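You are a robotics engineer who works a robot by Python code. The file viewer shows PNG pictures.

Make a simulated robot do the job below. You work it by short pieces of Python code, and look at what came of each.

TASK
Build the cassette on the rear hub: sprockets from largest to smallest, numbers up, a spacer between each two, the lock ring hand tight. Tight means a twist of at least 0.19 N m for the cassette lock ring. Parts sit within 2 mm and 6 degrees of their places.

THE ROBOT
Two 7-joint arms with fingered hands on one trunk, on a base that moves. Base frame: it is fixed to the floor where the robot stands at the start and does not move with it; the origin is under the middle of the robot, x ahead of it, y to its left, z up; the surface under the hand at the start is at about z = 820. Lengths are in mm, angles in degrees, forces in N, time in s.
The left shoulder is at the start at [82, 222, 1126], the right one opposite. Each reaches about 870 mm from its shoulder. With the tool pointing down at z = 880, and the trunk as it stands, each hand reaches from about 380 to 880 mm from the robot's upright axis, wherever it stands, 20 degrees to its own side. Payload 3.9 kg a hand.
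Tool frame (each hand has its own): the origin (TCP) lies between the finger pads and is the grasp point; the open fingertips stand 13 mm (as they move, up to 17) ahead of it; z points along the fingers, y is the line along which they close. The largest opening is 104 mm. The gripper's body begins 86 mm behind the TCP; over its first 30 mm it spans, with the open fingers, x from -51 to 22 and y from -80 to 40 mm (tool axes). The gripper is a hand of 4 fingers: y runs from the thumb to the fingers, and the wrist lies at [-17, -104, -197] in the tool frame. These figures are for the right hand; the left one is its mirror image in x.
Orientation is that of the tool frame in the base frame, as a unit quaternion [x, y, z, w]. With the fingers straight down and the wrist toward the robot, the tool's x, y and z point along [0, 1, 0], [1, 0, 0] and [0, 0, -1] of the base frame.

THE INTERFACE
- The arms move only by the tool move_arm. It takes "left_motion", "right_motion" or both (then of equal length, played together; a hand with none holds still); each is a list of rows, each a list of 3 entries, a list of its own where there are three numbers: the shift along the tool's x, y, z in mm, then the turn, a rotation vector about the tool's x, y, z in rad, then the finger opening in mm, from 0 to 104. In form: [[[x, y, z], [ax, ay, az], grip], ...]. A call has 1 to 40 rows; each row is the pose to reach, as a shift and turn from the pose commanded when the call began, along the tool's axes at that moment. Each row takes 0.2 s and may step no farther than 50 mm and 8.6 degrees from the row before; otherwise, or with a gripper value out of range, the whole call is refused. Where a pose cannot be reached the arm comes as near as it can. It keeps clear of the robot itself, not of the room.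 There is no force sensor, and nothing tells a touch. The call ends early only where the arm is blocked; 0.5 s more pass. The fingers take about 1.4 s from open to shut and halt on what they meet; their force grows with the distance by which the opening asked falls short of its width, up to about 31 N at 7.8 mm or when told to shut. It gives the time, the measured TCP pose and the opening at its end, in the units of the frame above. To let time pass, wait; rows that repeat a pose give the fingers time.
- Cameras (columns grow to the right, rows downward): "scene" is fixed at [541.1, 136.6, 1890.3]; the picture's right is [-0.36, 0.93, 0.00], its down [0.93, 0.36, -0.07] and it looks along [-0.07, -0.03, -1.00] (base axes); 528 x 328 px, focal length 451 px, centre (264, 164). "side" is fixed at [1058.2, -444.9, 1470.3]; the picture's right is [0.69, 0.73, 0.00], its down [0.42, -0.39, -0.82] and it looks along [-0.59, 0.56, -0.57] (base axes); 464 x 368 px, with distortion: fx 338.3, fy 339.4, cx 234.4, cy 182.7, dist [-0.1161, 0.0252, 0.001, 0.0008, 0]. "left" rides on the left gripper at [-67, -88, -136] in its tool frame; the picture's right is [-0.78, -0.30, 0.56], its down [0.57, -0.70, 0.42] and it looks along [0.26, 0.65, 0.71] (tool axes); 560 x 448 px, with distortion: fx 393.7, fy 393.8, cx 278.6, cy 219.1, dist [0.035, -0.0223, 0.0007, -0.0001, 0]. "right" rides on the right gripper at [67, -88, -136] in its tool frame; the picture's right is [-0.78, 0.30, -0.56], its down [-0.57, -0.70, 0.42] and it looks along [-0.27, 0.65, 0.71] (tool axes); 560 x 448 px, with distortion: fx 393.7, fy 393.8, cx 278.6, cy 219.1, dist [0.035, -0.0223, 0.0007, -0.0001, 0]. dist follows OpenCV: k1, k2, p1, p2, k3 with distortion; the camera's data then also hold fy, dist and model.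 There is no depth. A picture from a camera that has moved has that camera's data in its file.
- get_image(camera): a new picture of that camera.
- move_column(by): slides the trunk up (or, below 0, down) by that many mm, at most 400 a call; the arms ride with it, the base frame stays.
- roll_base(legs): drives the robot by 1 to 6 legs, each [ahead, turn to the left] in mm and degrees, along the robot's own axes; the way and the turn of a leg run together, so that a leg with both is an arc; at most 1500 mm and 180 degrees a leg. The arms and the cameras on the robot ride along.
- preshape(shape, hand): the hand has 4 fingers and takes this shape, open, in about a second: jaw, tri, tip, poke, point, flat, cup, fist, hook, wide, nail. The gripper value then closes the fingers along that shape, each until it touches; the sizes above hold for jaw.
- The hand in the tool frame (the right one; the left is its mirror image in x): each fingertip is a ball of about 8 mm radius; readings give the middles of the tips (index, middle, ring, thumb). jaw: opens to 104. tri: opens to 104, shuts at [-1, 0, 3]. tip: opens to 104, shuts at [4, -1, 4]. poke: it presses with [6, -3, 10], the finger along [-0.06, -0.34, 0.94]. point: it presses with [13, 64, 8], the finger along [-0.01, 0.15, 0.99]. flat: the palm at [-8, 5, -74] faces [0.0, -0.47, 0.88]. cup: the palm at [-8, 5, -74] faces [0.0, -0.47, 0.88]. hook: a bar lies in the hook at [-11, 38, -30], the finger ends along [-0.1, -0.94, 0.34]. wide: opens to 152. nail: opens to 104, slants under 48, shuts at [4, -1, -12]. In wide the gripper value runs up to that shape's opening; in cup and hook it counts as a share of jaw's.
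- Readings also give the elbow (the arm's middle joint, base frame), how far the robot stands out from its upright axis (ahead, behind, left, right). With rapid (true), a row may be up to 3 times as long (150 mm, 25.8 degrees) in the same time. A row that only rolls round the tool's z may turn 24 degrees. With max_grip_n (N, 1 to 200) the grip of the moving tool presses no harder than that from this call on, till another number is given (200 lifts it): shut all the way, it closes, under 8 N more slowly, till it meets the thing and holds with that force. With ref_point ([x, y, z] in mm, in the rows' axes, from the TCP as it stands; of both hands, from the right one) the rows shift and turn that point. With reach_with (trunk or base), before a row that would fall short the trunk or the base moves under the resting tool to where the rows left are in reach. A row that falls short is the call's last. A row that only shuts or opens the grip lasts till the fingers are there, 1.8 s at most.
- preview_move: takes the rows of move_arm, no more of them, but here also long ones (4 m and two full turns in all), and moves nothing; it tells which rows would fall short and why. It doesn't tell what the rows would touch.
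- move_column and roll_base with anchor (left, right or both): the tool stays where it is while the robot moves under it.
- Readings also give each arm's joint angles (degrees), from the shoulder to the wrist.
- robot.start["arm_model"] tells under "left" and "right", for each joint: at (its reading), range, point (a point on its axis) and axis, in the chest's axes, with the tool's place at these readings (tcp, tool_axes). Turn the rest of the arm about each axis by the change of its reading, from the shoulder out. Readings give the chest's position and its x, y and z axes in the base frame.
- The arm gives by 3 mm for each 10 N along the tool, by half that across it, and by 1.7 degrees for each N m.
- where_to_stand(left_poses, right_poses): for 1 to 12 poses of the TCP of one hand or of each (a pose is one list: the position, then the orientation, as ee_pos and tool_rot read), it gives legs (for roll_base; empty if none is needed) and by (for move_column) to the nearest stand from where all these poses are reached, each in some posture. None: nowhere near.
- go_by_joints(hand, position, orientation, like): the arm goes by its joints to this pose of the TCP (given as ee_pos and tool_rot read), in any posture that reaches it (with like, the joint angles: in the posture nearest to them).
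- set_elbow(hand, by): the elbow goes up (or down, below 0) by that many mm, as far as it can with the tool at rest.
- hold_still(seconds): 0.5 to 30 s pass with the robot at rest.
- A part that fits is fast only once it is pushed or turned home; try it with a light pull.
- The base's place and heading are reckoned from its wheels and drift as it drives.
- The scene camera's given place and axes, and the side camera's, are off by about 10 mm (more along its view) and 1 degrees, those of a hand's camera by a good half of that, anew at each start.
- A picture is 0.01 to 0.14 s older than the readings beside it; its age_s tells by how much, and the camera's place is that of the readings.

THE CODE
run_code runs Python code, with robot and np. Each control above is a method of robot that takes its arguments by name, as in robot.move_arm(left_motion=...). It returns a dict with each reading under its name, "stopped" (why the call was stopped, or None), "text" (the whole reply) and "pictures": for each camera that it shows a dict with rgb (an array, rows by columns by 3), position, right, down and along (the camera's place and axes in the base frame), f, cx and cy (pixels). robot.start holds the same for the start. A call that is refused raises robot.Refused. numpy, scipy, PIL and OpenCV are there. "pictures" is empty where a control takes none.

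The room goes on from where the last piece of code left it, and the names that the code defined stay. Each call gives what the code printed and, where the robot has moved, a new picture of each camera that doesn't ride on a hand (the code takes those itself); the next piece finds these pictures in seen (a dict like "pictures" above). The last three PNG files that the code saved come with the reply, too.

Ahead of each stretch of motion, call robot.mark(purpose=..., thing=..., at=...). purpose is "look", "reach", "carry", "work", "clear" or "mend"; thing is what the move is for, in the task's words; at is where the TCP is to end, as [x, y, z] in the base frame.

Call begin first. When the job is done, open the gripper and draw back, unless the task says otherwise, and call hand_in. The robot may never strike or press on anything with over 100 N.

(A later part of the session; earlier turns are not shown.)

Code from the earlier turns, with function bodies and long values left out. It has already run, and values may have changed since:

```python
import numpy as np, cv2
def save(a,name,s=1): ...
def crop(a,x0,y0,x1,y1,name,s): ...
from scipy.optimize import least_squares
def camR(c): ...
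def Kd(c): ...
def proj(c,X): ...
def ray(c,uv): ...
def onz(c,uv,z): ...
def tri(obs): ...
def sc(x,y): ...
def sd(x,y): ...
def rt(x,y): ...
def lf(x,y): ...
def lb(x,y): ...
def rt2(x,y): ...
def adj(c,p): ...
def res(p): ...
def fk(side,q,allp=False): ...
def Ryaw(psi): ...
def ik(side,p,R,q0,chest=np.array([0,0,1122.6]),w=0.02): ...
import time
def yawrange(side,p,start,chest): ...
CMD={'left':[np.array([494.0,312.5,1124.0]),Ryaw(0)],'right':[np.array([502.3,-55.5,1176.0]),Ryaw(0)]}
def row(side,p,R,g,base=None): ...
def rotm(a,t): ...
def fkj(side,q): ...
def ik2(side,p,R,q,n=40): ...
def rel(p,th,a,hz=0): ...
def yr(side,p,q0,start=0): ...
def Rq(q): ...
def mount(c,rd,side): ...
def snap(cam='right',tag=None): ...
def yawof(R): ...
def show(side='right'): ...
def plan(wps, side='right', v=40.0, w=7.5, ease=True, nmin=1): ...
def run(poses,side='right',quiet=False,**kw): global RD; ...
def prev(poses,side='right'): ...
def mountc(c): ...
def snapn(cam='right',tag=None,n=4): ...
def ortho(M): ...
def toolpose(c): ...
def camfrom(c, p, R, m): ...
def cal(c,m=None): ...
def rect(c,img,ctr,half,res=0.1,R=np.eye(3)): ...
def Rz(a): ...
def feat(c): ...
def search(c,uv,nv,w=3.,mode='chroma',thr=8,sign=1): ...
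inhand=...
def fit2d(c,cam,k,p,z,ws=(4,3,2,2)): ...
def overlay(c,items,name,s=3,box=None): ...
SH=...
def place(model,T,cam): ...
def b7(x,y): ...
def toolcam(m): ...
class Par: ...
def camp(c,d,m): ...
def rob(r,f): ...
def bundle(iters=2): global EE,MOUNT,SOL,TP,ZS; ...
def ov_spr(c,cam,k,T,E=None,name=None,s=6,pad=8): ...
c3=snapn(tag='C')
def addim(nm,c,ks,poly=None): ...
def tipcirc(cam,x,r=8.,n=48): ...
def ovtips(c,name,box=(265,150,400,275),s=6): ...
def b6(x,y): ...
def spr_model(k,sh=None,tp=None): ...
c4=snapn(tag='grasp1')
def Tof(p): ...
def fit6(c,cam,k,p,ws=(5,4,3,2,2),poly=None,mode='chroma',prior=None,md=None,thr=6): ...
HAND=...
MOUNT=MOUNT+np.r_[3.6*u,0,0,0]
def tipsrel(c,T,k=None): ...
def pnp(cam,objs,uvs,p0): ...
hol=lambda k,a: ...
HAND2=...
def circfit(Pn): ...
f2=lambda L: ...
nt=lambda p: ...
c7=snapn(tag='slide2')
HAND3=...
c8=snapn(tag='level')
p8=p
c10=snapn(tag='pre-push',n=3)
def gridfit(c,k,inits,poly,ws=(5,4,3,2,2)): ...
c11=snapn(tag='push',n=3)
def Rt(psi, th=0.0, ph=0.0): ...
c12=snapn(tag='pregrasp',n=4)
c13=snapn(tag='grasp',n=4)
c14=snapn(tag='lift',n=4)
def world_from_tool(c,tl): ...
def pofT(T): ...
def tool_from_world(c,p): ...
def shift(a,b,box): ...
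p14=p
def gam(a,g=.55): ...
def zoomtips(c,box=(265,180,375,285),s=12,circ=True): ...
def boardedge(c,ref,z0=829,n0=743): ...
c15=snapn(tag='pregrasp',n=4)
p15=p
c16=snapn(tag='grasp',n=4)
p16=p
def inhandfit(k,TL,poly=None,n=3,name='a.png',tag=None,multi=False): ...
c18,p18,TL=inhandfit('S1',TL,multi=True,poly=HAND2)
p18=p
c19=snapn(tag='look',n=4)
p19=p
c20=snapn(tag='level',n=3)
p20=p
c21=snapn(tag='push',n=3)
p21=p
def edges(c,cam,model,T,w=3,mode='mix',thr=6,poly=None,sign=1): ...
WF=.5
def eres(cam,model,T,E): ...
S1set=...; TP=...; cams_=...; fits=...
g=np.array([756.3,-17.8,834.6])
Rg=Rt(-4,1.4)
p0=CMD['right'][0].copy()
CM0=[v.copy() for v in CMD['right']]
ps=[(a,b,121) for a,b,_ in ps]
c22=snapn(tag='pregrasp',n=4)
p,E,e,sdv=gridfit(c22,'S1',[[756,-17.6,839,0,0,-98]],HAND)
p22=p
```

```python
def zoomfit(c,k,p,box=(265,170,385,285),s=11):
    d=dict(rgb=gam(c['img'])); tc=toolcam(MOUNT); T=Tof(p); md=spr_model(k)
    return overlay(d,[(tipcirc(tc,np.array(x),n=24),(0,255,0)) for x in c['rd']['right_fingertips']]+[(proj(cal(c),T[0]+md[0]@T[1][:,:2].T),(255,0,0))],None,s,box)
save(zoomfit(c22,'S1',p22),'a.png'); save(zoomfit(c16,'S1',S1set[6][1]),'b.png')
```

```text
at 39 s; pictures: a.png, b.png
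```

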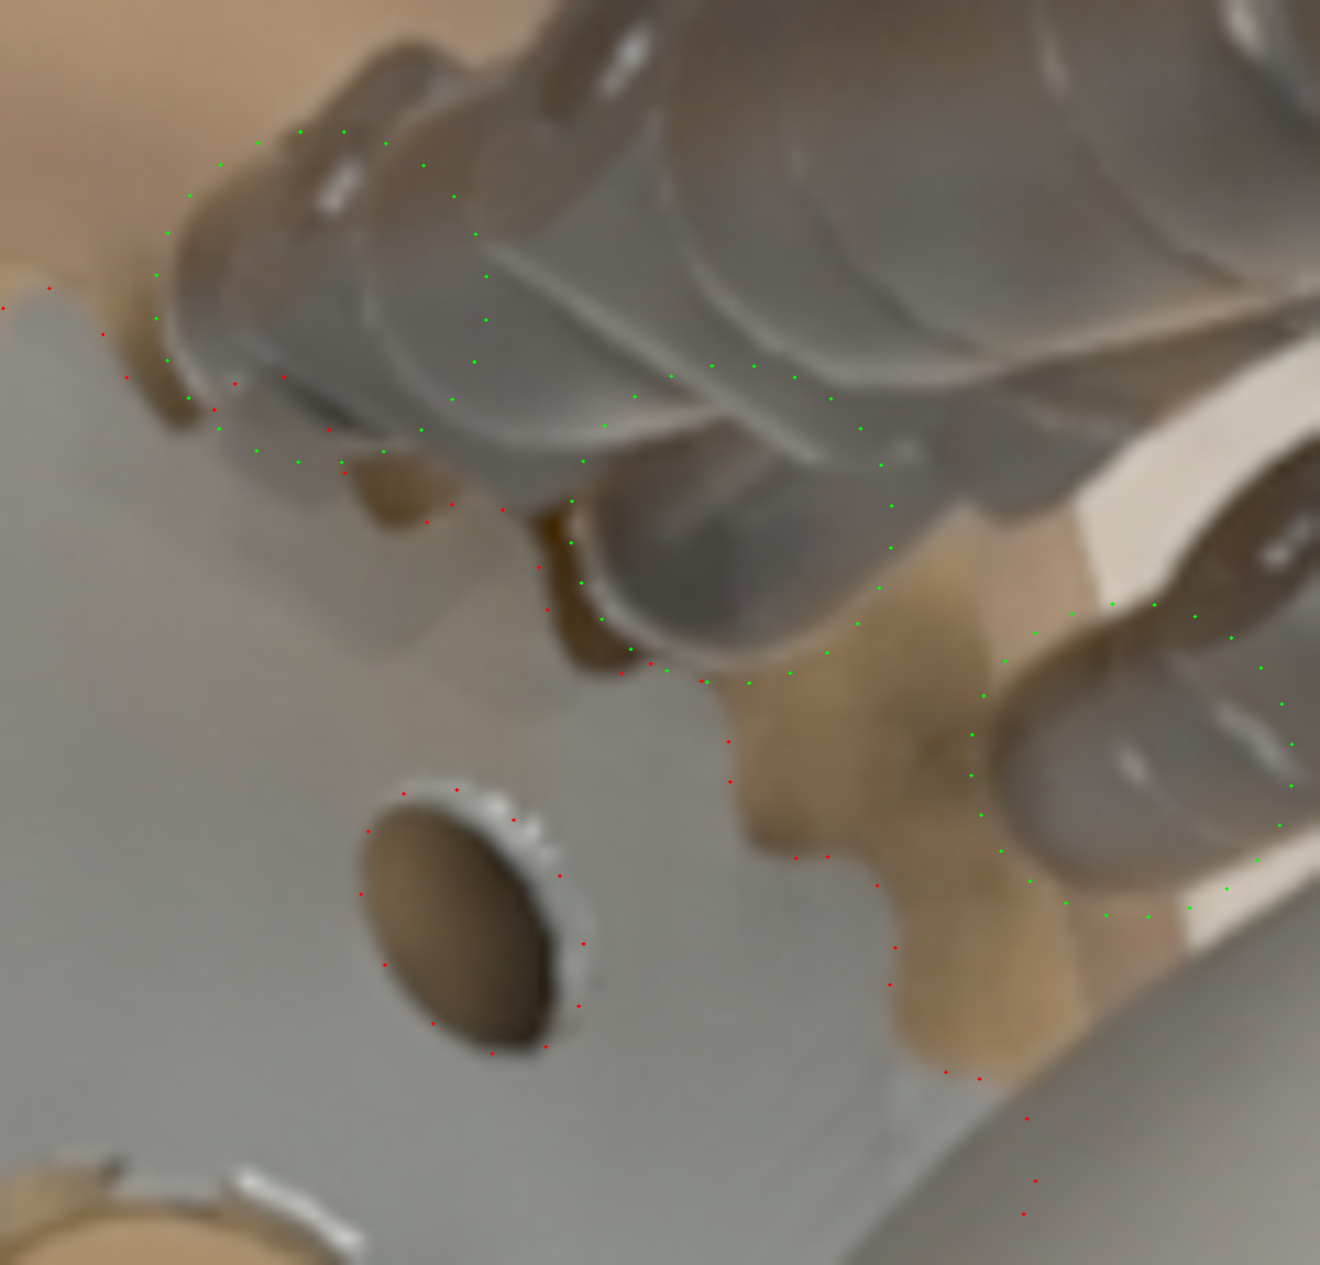

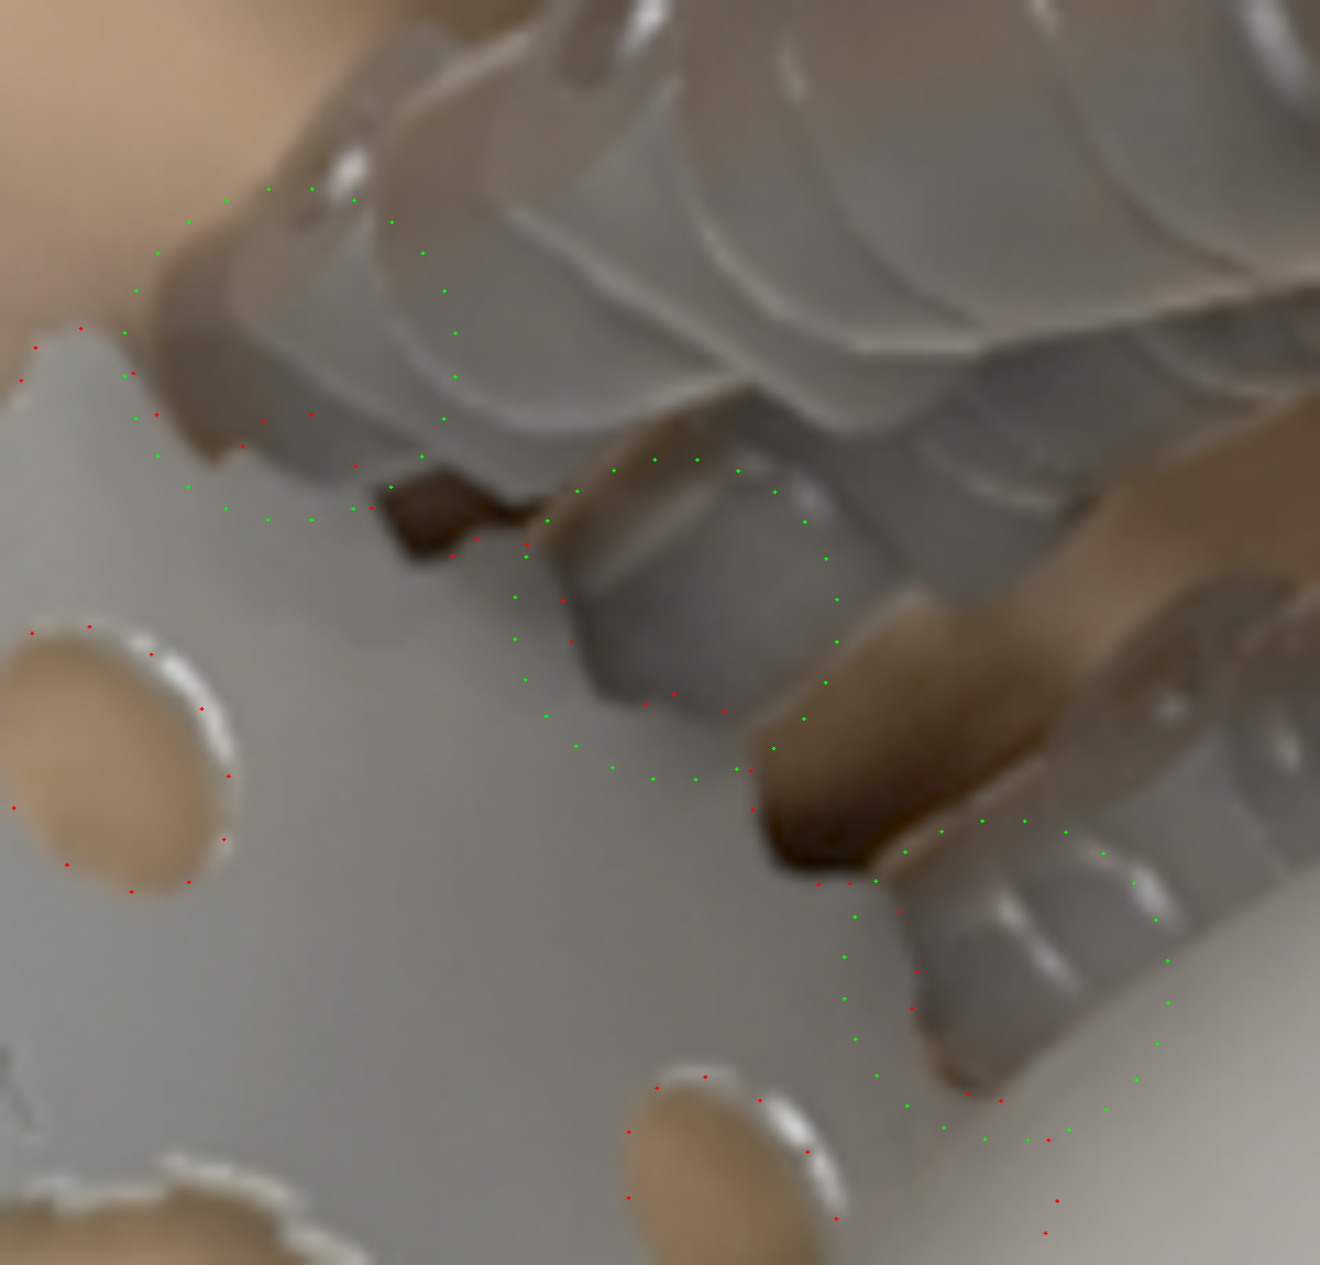

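```python
g=g+np.array([-0.8,-0.3,-0.2])
run([(g,Rg,121),(g,Rg,101)],max_grip_n=20)
time.sleep(.5)
TL=tool_from_world(c22,p22)
c23,p23,TL=inhandfit('S1',TL,multi=True,n=3)
save(zoomfit(c23,'S1',p23),'b.png')
```

```text
t 39.9 stop None pos [753.4, -17.6, 837.5] d [-2.1  0.5  3.1] yaw -4.0 drot [-0.03  0.02  0.03] grip 122.2
   tips [[13.4, 63.1, 0.6], [-11.5, 63.8, 2.7], [-35.6, 58.0, -0.3], [-1.5, -63.4, 0.1]] q [57.5, 74.7, -62.5, 89.8, -127.2, 62.8, -111.8] elbow [464.0, -303.8, 1118.0] chest [36.4, 9.4, 1122.9]
[754.83 -18.81 838.71   0.29  -0.11 -97.92] 83 0.15 [0.1  0.05 0.17 0.15 0.11 0.06]
   tip r 64.0 ang 106.6 h -0.8 frac 0.79
   tip r 64.2 ang 84.2 h -2.8 frac 0.05
   tip r 67.2 ang 62.6 h 0.2 frac 0.37
   tip r 64.0 ang -85.1 h -3.3 frac 0.88
   in tool [-0.56  0.66 -1.64] axis [-0.32  1.38] tool [754.25 -18.2  837.05]
at 40 s; pictures: scene, side, a.png, b.png
```

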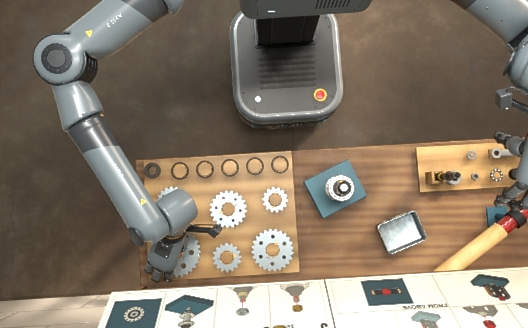

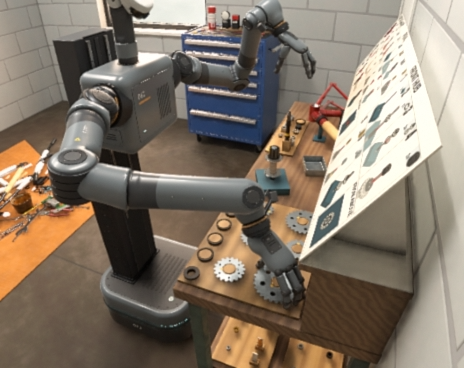

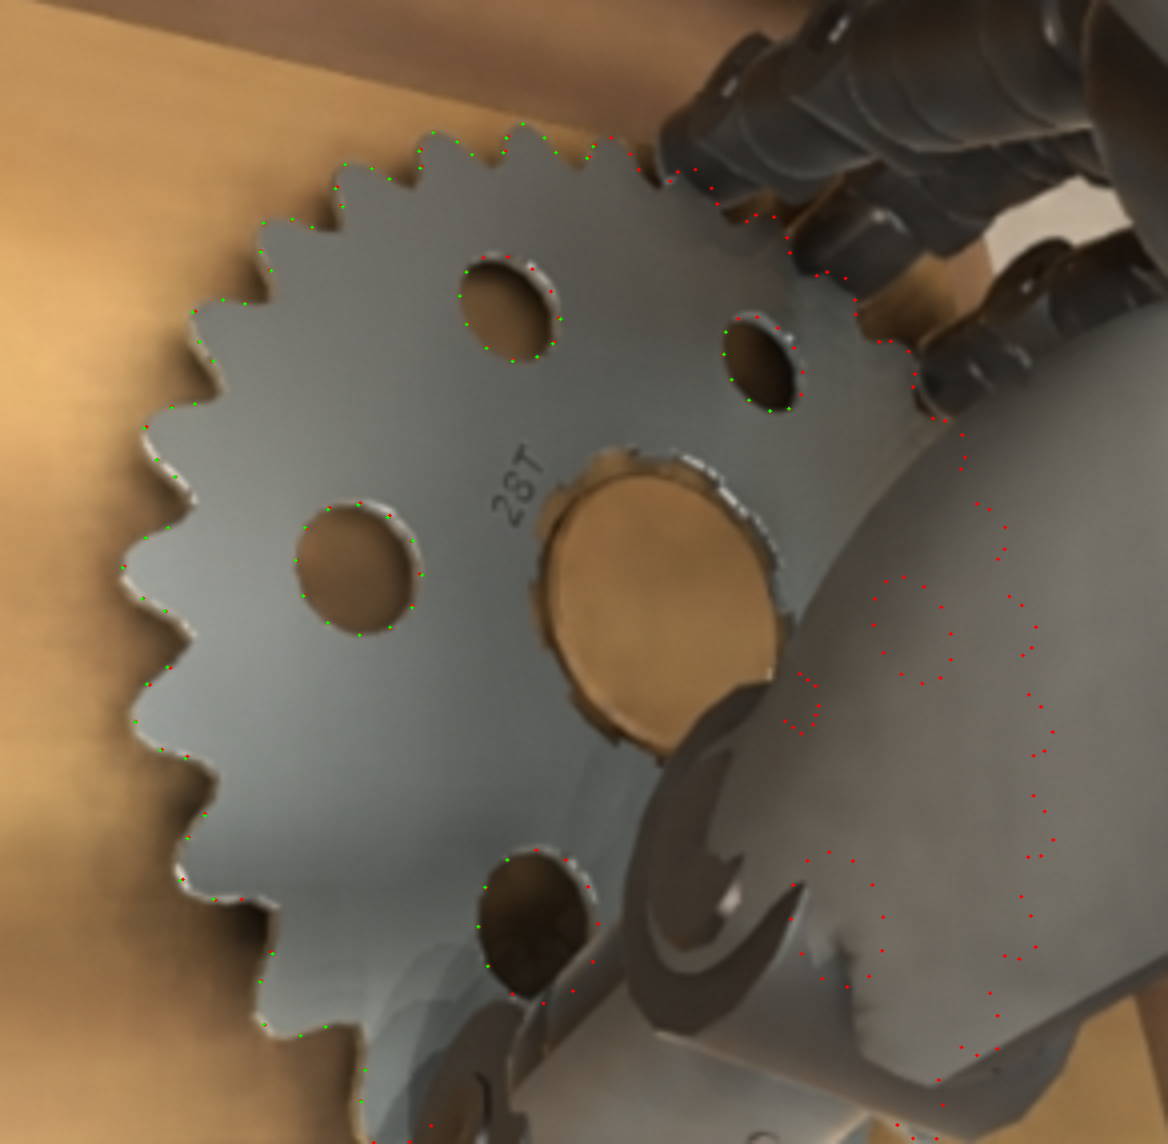

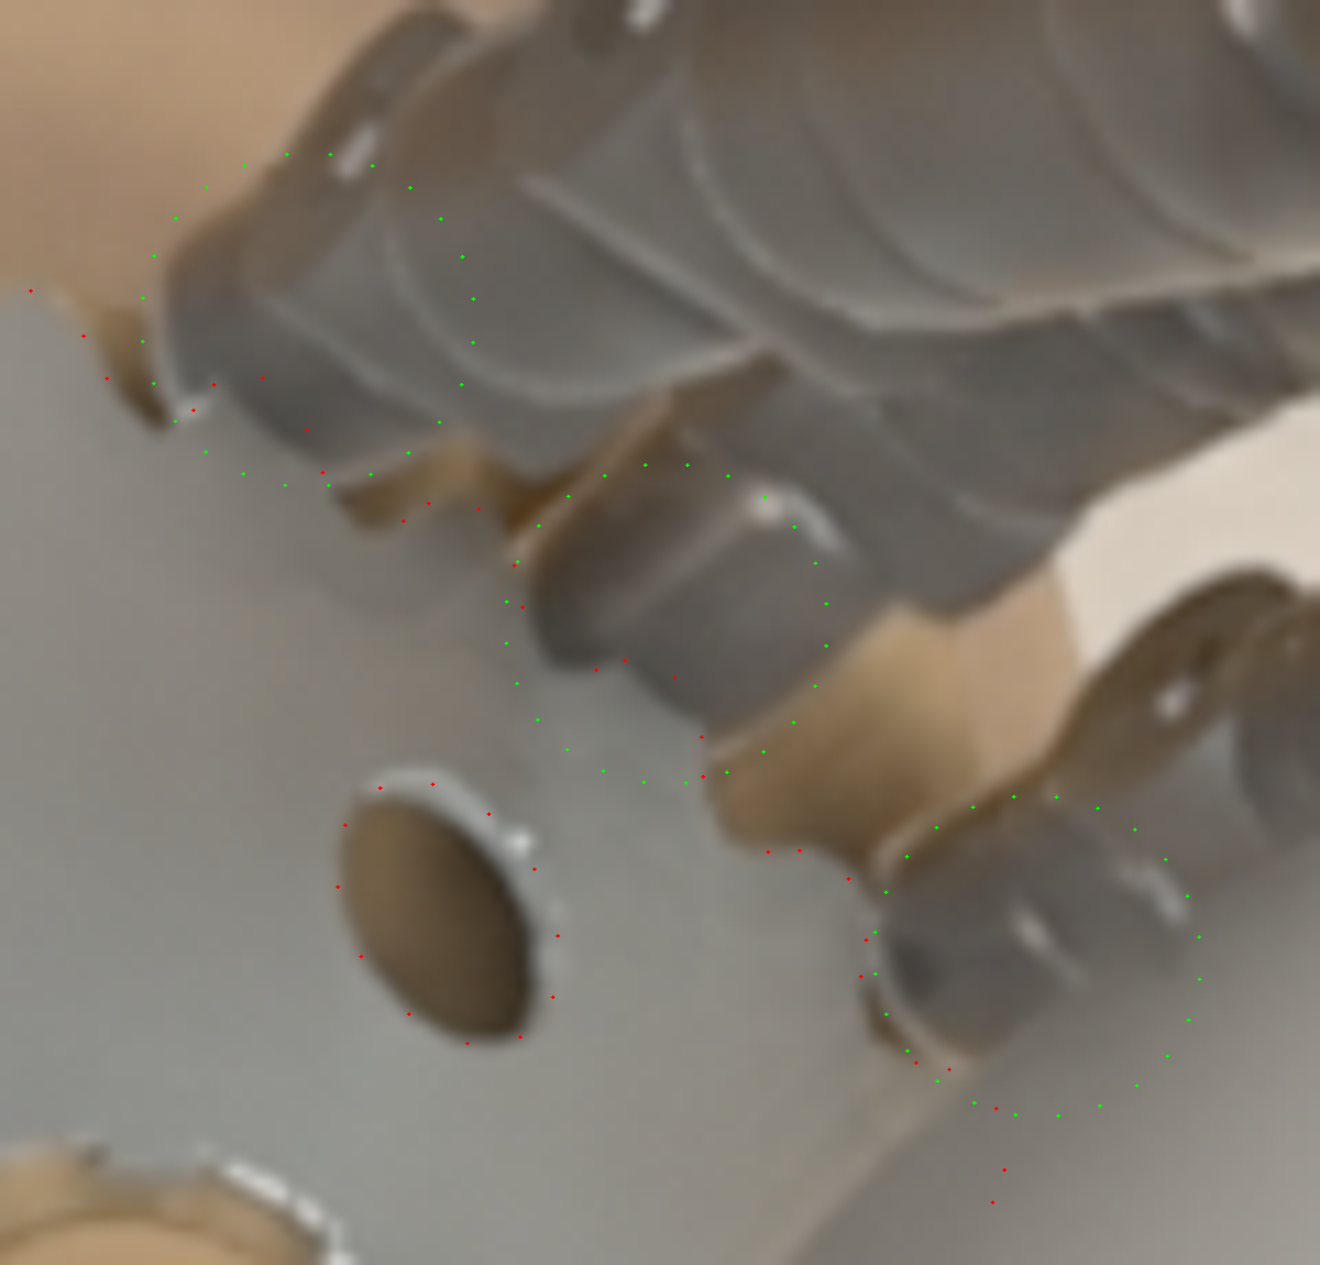

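```python
RD=robot.hold_still(seconds=0.5); show()
c24,p24,TL=inhandfit('S1',TL,multi=True,n=3)
save(zoomfit(c24,'S1',p24),'b.png')
```

```text
t 40.4 stop None pos [753.8, -17.8, 837.2] d [-1.7  0.3  2.8] yaw -3.8 drot [ 0.04 -0.06  0.19] grip 110.0
   tips [[12.3, 62.1, 1.0], [-10.3, 62.6, 2.0], [-35.6, 58.0, -0.3], [-1.5, -62.3, 0.2]] q [57.5, 74.7, -62.5, 89.7, -127.0, 62.8, -112.0] elbow [464.0, -303.8, 1118.0] chest [36.8, 9.4, 1122.8]
[755.99 -18.14 839.28   0.32  -0.16 -97.72] 84 0.11 [0.09 0.05 0.16 0.15 0.11 0.06]
   tip r 62.2 ang 105.6 h -1.5 frac 0.71
   tip r 62.2 ang 84.6 h -2.4 frac 0.09
   tip r 66.8 ang 62.0 h -0.1 frac 0.33
   tip r 63.5 ang -85.2 h -3.1 frac 0.88
   in tool [-0.41  1.24 -1.67] axis [-0.22  1.14] tool [754.83 -17.65 837.58]
at 40 s; pictures: scene, side, a.png, b.png
```

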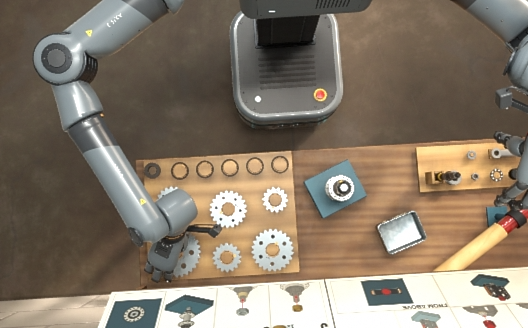

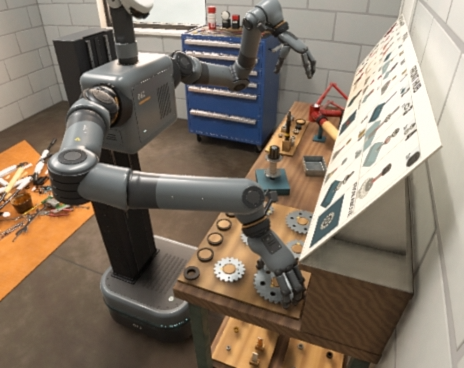

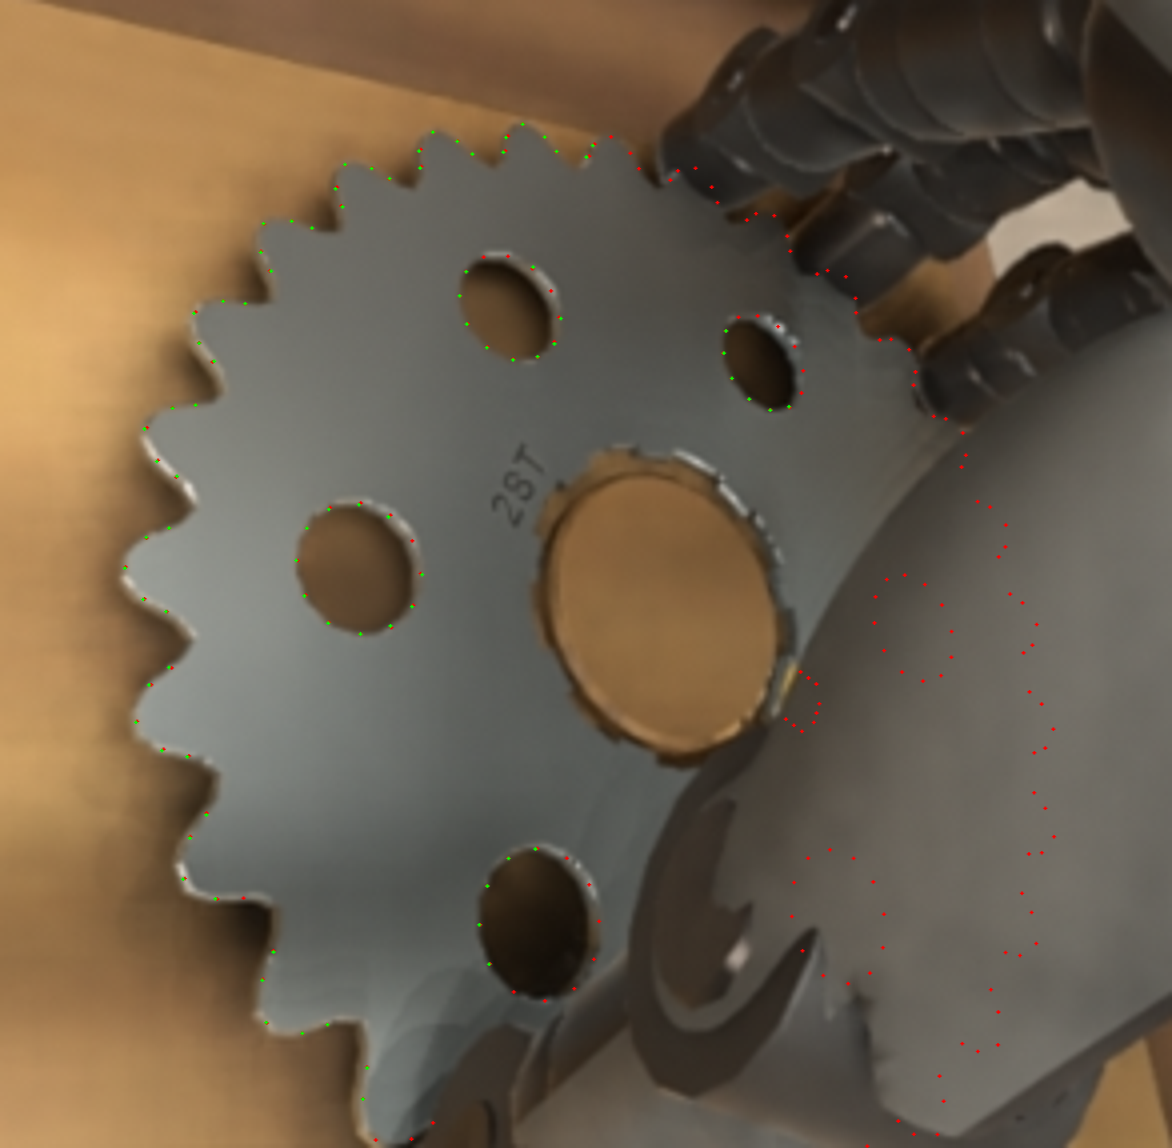

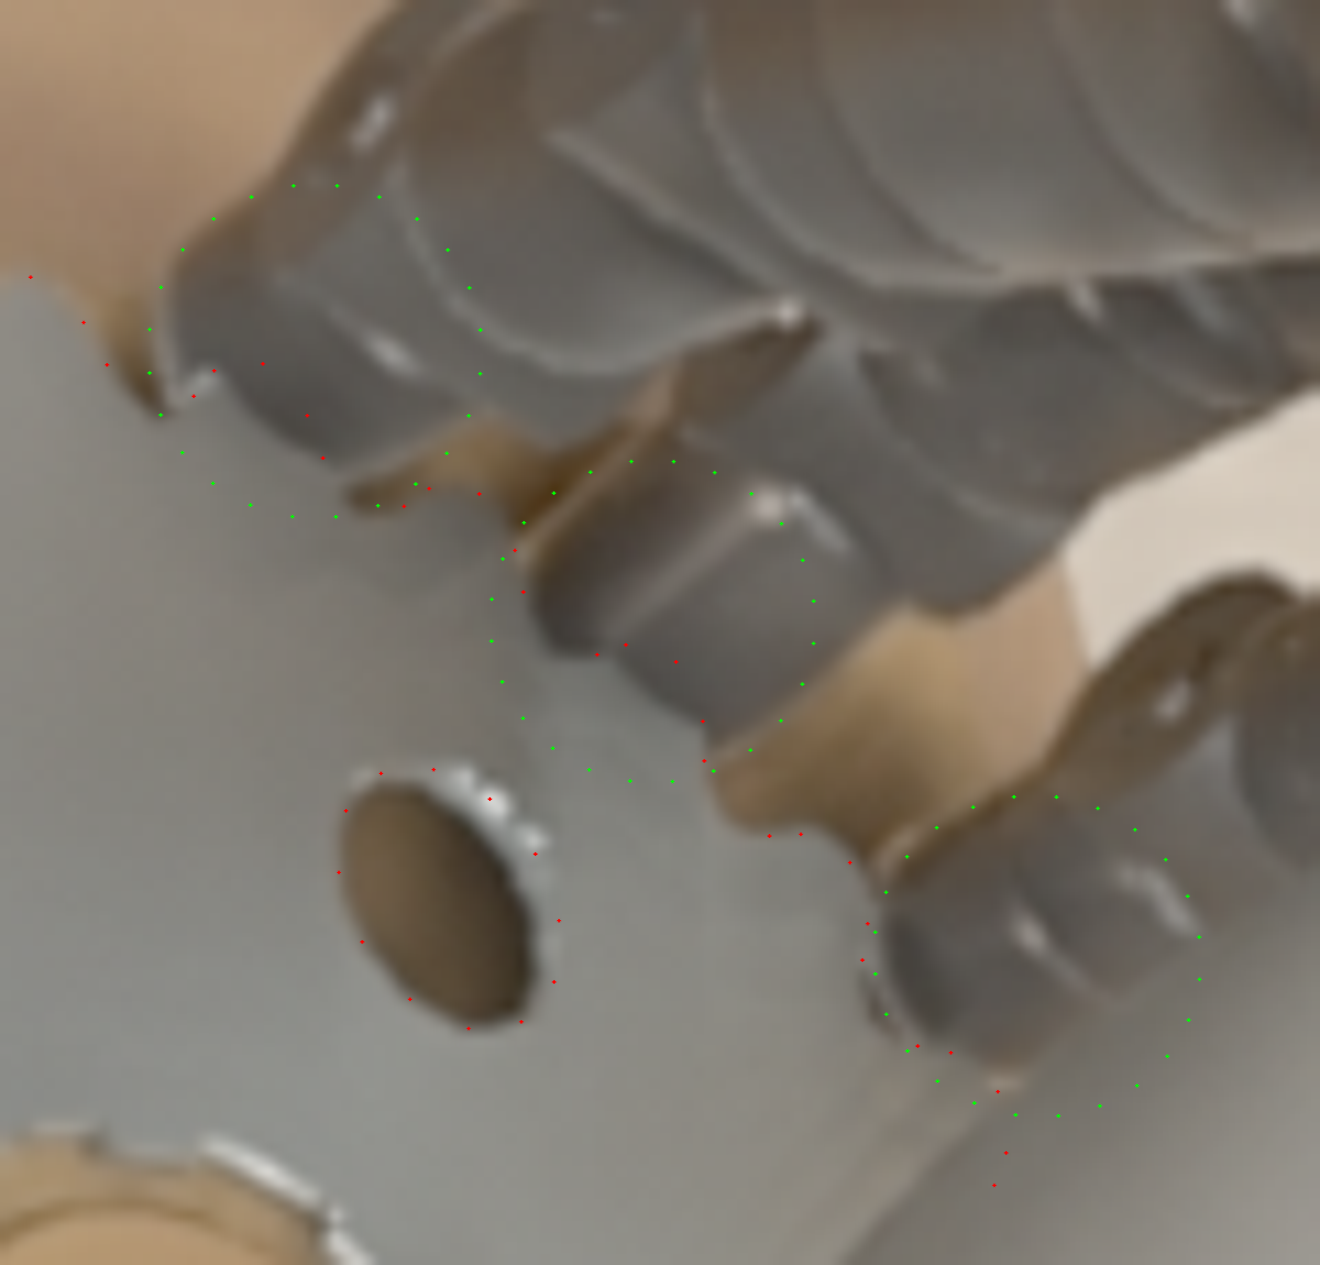

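```python
robot.mark(purpose="carry",thing="largest sprocket (28T)",at=[473,280,975])
run([(g+[0,0,dz],Rg,101) for dz in (1.5,3,4.0)])
c25,p25,TL=inhandfit('S1',TL,multi=False,n=2)
save(zoomfit(c25,'S1',p25),'b.png')
```

```text
t 41.0 stop None pos [753.9, -19.0, 838.4] d [-1.6 -0.9  0. ] yaw -3.8 drot [-0.02  0.35  0.19] grip 109.5
   tips [[13.7, 61.8, 0.1], [-10.3, 62.6, 2.0], [-35.6, 58.0, -0.3], [-1.5, -62.3, 0.2]] q [57.6, 74.9, -62.4, 89.7, -126.7, 63.0, -112.2] elbow [458.6, -303.6, 1118.1] chest [36.6, 9.0, 1122.0]
[755.36 -18.63 839.69   0.17  -0.42 -97.81] 82 0.14 [0.1  0.05 0.17 0.16 0.12 0.06]
   tip r 62.1 ang 106.8 h -0.4 frac 0.81
   tip r 62.2 ang 84.5 h -2.2 frac 0.08
   tip r 66.9 ang 61.9 h 0.1 frac 0.32
   tip r 63.6 ang -84.9 h -2.2 frac 0.90
   in tool [-0.18  1.28 -1.13] axis [-0.19  0.83] tool [754.12 -18.36 838.53]
at 41 s; pictures: scene, side, a.png, b.png
```

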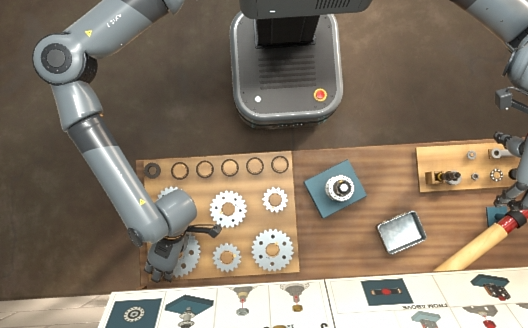

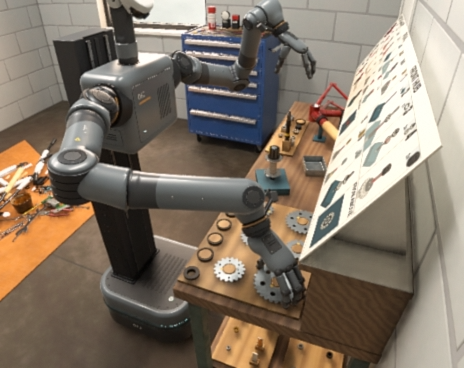

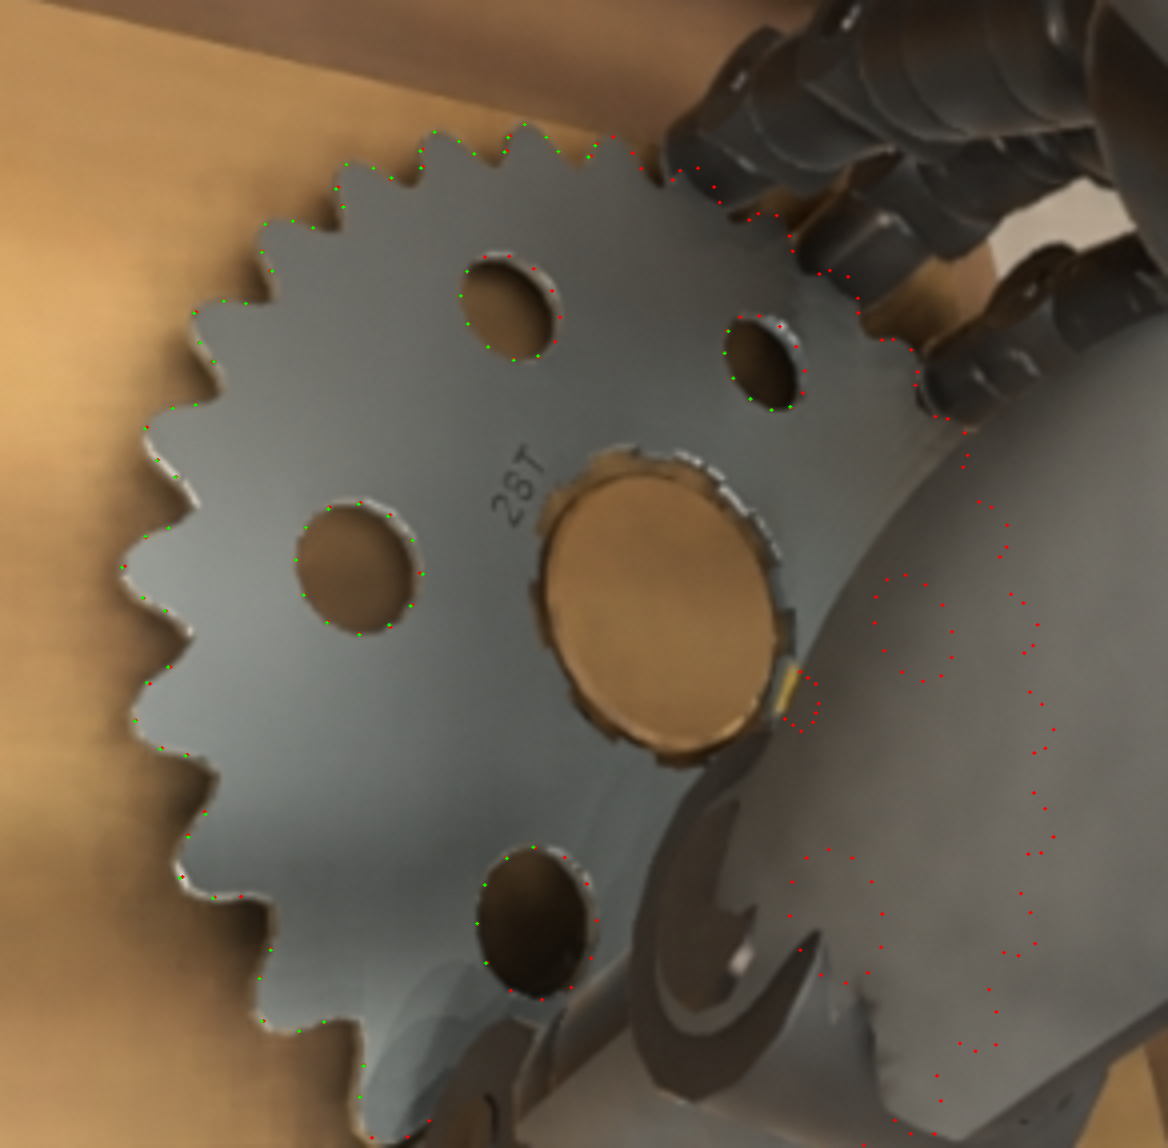

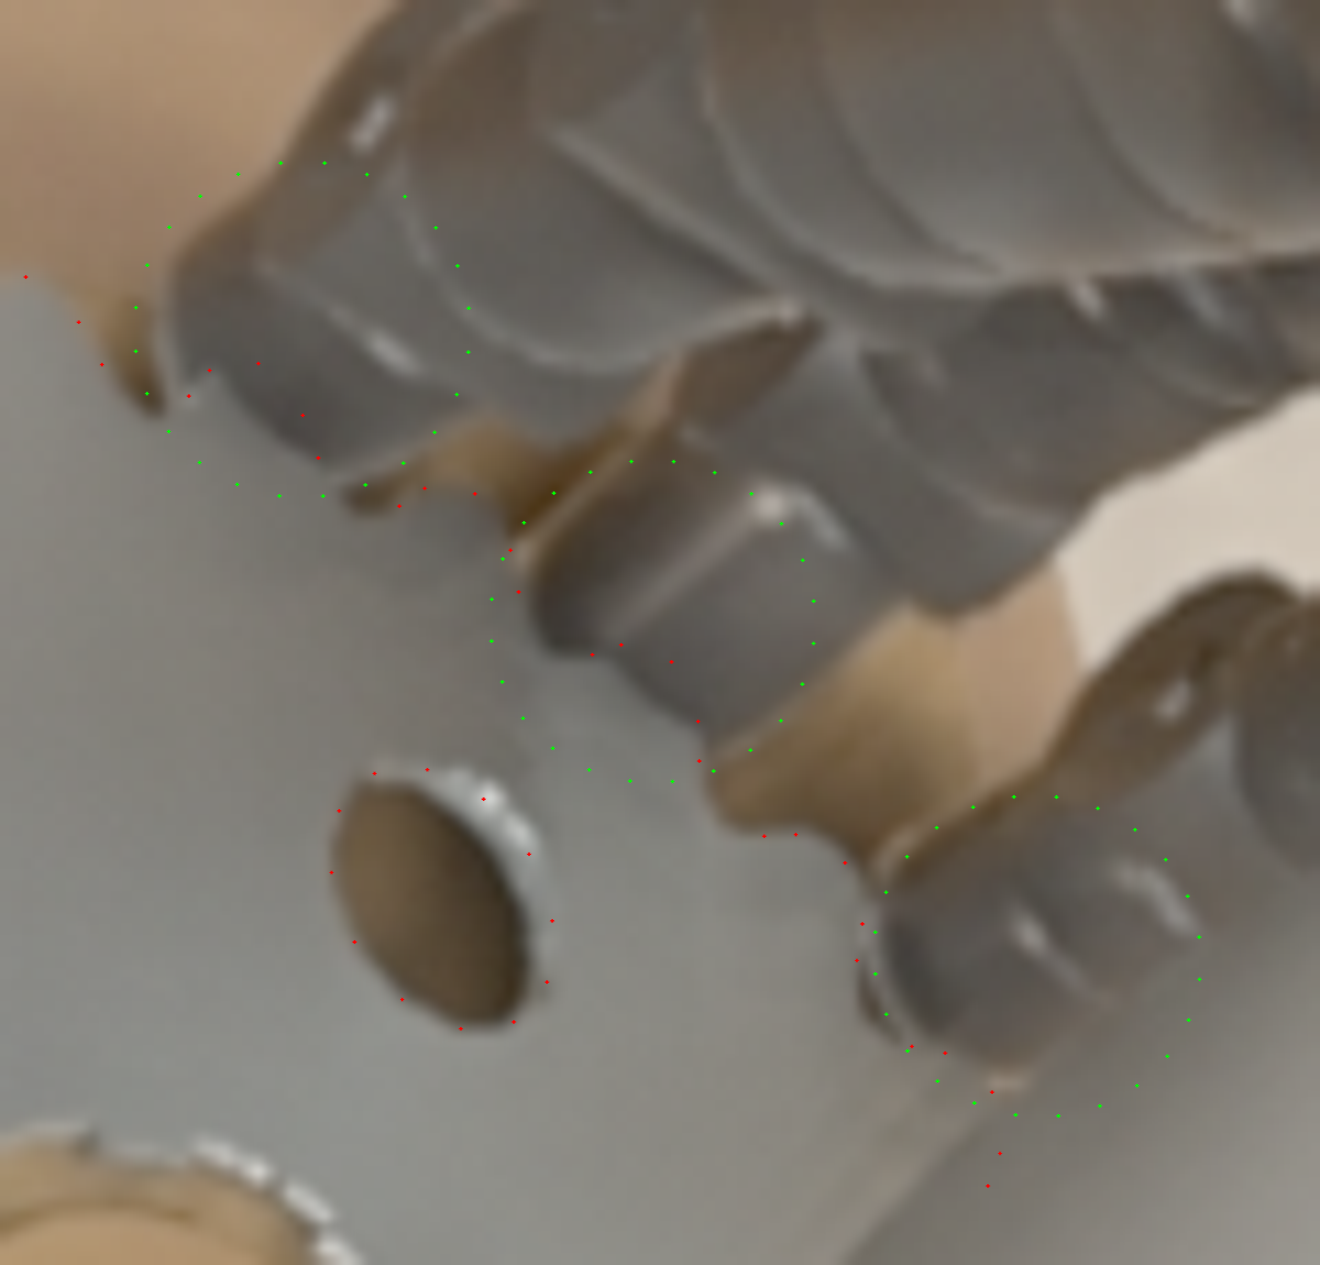

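```python
def rel_shifts(a,b):
    o={}
    for nm,box in dict(thumbIP=(222,418,250,446),thumbMCP=(272,360,315,425),index=(290,178,312,205),middle=(322,208,345,230),holeN=(222,378,252,410),holeL=(185,272,225,312),holeF=(230,222,265,256),peg=(250,285,275,330),S5=(5,160,100,255),edge=(60,120,240,175)).items():
        try: o[nm]=shift(a['rgb'],b['rgb'],box)
        except Exception as ex: o[nm]=None
    return o
print(rel_shifts(c24,c25))
RD=robot.hold_still(seconds=1.0); show()
c26,p26,TL=inhandfit('S1',TL,multi=False,n=3)
print(rel_shifts(c25,c26))
```

```text
{'thumbIP': array([-0.21, -1.39], dtype=float32), 'thumbMCP': array([-0.18,  0.79], dtype=float32), 'index': array([-0.09, -0.04], dtype=float32), 'middle': array([ 0.07, -0.05], dtype=float32), 'holeN': array([-1.32,  0.32], dtype=float32), 'holeL': array([-0.97,  0.04], dtype=float32), 'holeF': array([-0.56,  0.03], dtype=float32), 'peg': array([-1.74, -0.33], dtype=float32), 'S5': array([-1.34,  0.08], dtype=float32), 'edge': array([0.23, 0.13], dtype=float32)}
t 42.0 stop None pos [754.0, -19.4, 838.5] d [-1.5 -1.3  0.1] yaw -3.8 drot [-0.11  0.27  0.19] grip 108.8
   tips [[13.5, 62.6, 1.1], [-10.3, 62.6, 2.0], [-35.6, 58.0, -0.3], [-0.2, -62.2, -0.3]] q [57.6, 74.9, -62.4, 89.7, -126.8, 63.0, -112.2] elbow [458.6, -303.6, 1118.1] chest [36.5, 8.9, 1122.1]
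[755.41 -18.8  839.6    0.27  -0.19 -98.25] 87 0.13 [0.1  0.05 0.17 0.15 0.12 0.06]
   tip r 62.9 ang 106.6 h -0.9 frac 0.79
   tip r 62.4 ang 84.7 h -1.7 frac 0.09
   tip r 67.1 ang 62.2 h 0.6 frac 0.34
   tip r 63.3 ang -85.3 h -1.9 frac 0.86
   in tool [ 0.14  1.16 -0.95] axis [-0.27  1.12] tool [754.26 -18.86 838.62]
{'thumbIP': array([-1.82, -0.83], dtype=float32), 'thumbMCP': array([-1.08,  0.66], dtype=float32), 'index': array([-0.44,  0.35], dtype=float32), 'middle': array([-0.17,  0.39], dtype=float32), 'holeN': array([-1.41, -0.75], dtype=float32), 'holeL': array([-0.96, -0.92], dtype=float32), 'holeF': array([-0.58, -0.2 ], dtype=float32), 'peg': array([-1.69,  0.  ], dtype=float32), 'S5': array([-2.15, -0.5 ], dtype=float32), 'edge': array([-1.03, -0.28], dtype=float32)}
at 42 s; pictures: scene, side, a.png
```

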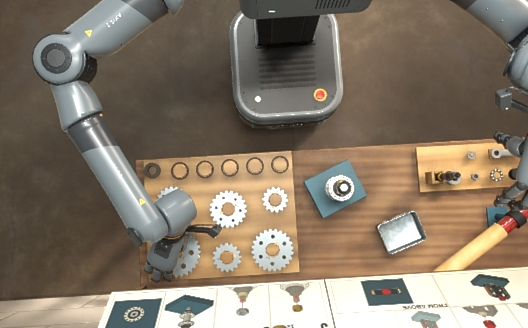

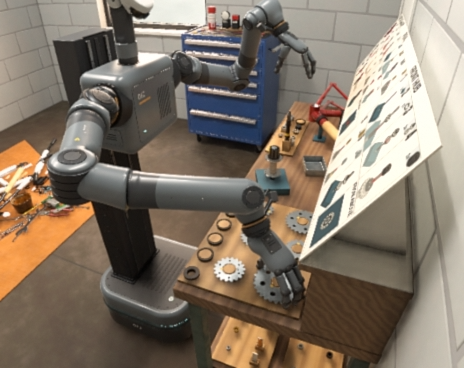

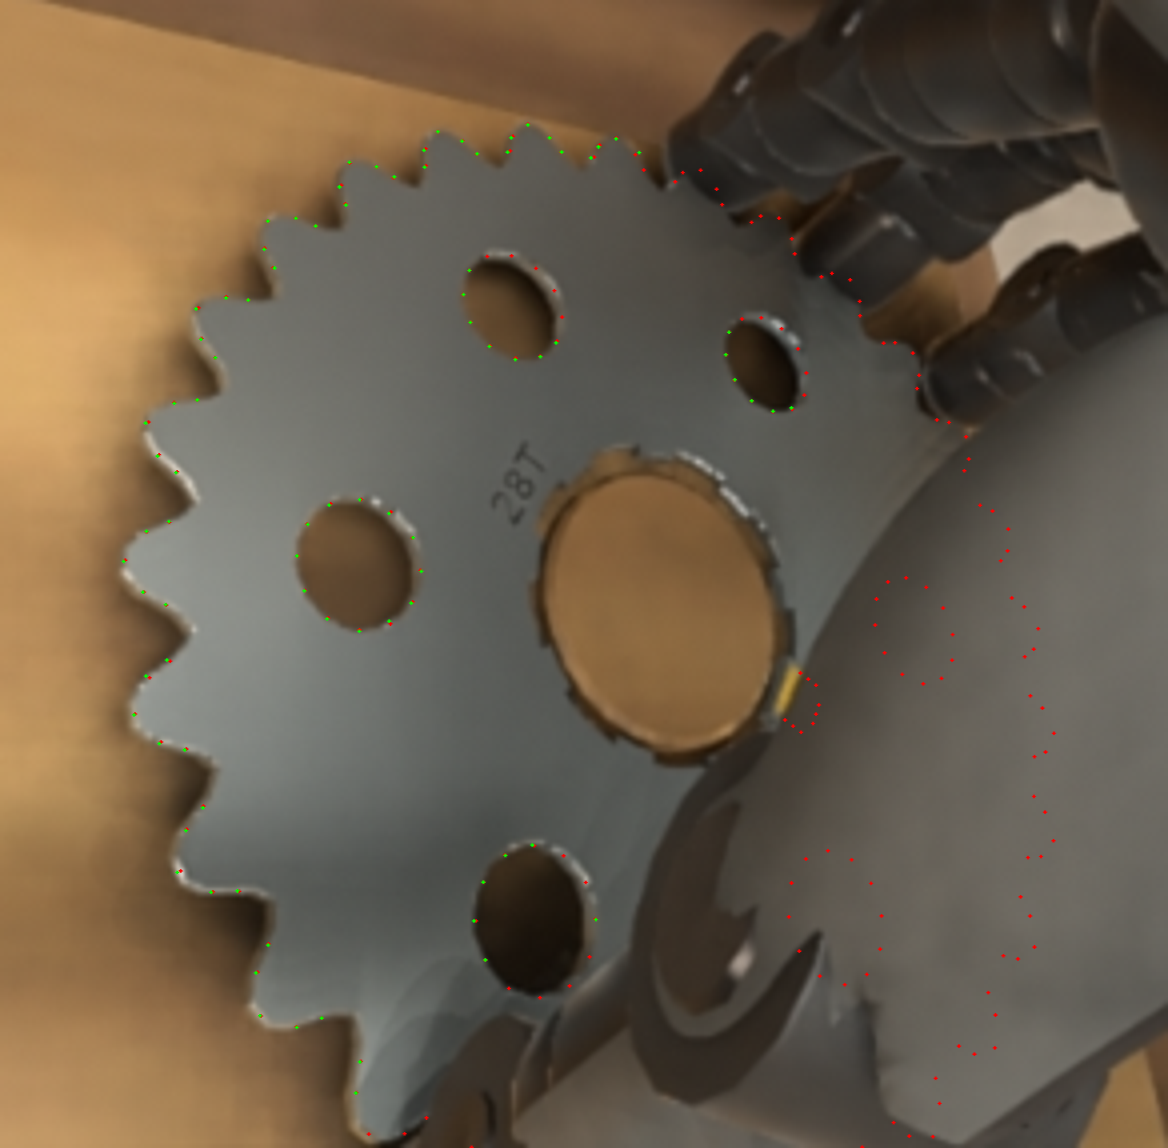

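```python
for c,q in [(c22,p22),(c23,p23),(c24,p24),(c25,p25),(c26,p26)]:
    tp_,tR=toolpose(c)
    o=fit6(c,cal(c),'S5',[722,98.5,839,0,0,125],ws=(4,3,2,2),prior=(np.array([722,98.5,839,0,0,125.1]),np.array([5,5,5,.15,.15,1])))
    print(c['rd']['time_s'],o[0].round(2),len(o[1]['idx']),round(o[2],2),'S1-S5',(q[:3]-o[0][:3]).round(2),'tool-S5',(tp_-o[0][:3]).round(2))
save(c26['rgb'],'right.png',2)
```

```text
38.8 [721.02  96.6  840.47   0.03  -0.02 124.94] 25 0.11 S1-S5 [  33.6  -116.26   -0.47] tool-S5 [  34.81 -115.87   -4.53]
39.9 [720.22  97.53 838.87   0.    -0.   125.02] 26 0.09 S1-S5 [  34.61 -116.34   -0.16] tool-S5 [  34.04 -115.73   -1.82]
40.4 [721.27  98.18 839.61  -0.    -0.01 124.98] 26 0.09 S1-S5 [  34.72 -116.32   -0.33] tool-S5 [  33.56 -115.83   -2.02]
41.0 [720.44  97.77 840.03   0.01  -0.02 125.07] 25 0.11 S1-S5 [  34.92 -116.4    -0.34] tool-S5 [  33.68 -116.13   -1.49]
42.0 [720.56  97.89 839.86   0.03  -0.03 125.  ] 25 0.13 S1-S5 [  34.86 -116.69   -0.26] tool-S5 [  33.71 -116.76   -1.24]
at 42 s; pictures: right.png
```

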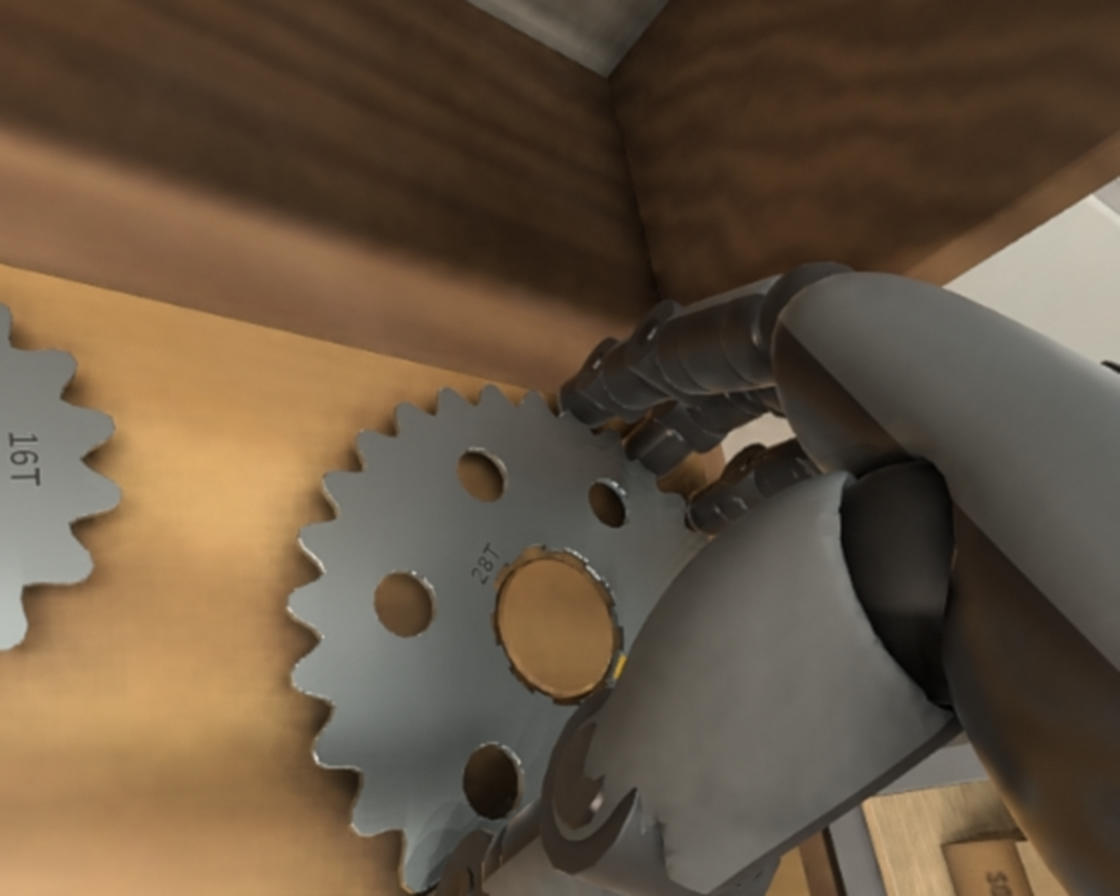

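```python
o=fit6(c8,cal(c8),'S5',[722,98.5,839,0,0,125],ws=(4,3,2,2),prior=(np.array([722,98.5,839,0,0,125.1]),np.array([5,5,5,.15,.15,1]))); print('peg height',S1set[1][1][2]-o[0][2]+.3)
robot.mark(purpose="mend",thing="largest sprocket (28T)",at=list(g+Rg[:,1]*5.5))
g=np.array([755.3,-18.0,834.8])
run([(g,Rg,101),(g,Rg,101),(g,Rg,101)],max_grip_n=4)
c27,p27,TL=inhandfit('S1',TL,multi=False,n=3)
print(rel_shifts(c26,c27))
```

```text
peg height 3.32278852863094
t 42.9 stop None pos [754.3, -18.0, 837.8] d [-1.  0.  3.] yaw -4.0 drot [-0.12 -0.22 -0.05] grip 110.1
   tips [[12.8, 62.7, 0.2], [-10.3, 62.6, 2.0], [-35.6, 58.0, -0.3], [0.5, -64.0, 0.2]] q [57.5, 74.8, -62.5, 89.8, -127.4, 62.8, -111.7] elbow [460.3, -304.0, 1121.4] chest [37.5, 8.3, 1122.5]
[756.03 -20.3  838.6    0.26  -0.36 -98.32] 83 0.12 [0.1  0.05 0.17 0.15 0.12 0.06]
   tip r 63.4 ang 106.0 h -0.7 frac 0.74
   tip r 62.9 ang 84.9 h -2.3 frac 0.10
   tip r 67.6 ang 62.5 h -0.0 frac 0.36
   tip r 64.6 ang -86.0 h -3.6 frac 0.81
   in tool [ 0.04  0.63 -1.86] axis [-0.34  1.34] tool [755.46 -20.3  836.73]
{'thumbIP': array([-1.35,  3.77], dtype=float32), 'thumbMCP': array([-0.6 , -1.77], dtype=float32), 'index': array([ 1.  , -1.63], dtype=float32), 'middle': array([ 0.02, -0.32], dtype=float32), 'holeN': array([1.45, 1.79], dtype=float32), 'holeL': array([0.74, 0.48], dtype=float32), 'holeF': array([0.58, 0.33], dtype=float32), 'peg': array([ 1.13, -0.52], dtype=float32), 'S5': array([-0.09, -0.15], dtype=float32), 'edge': array([-0.26, -0.05], dtype=float32)}
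at 43 s; pictures: scene, side, a.png
```

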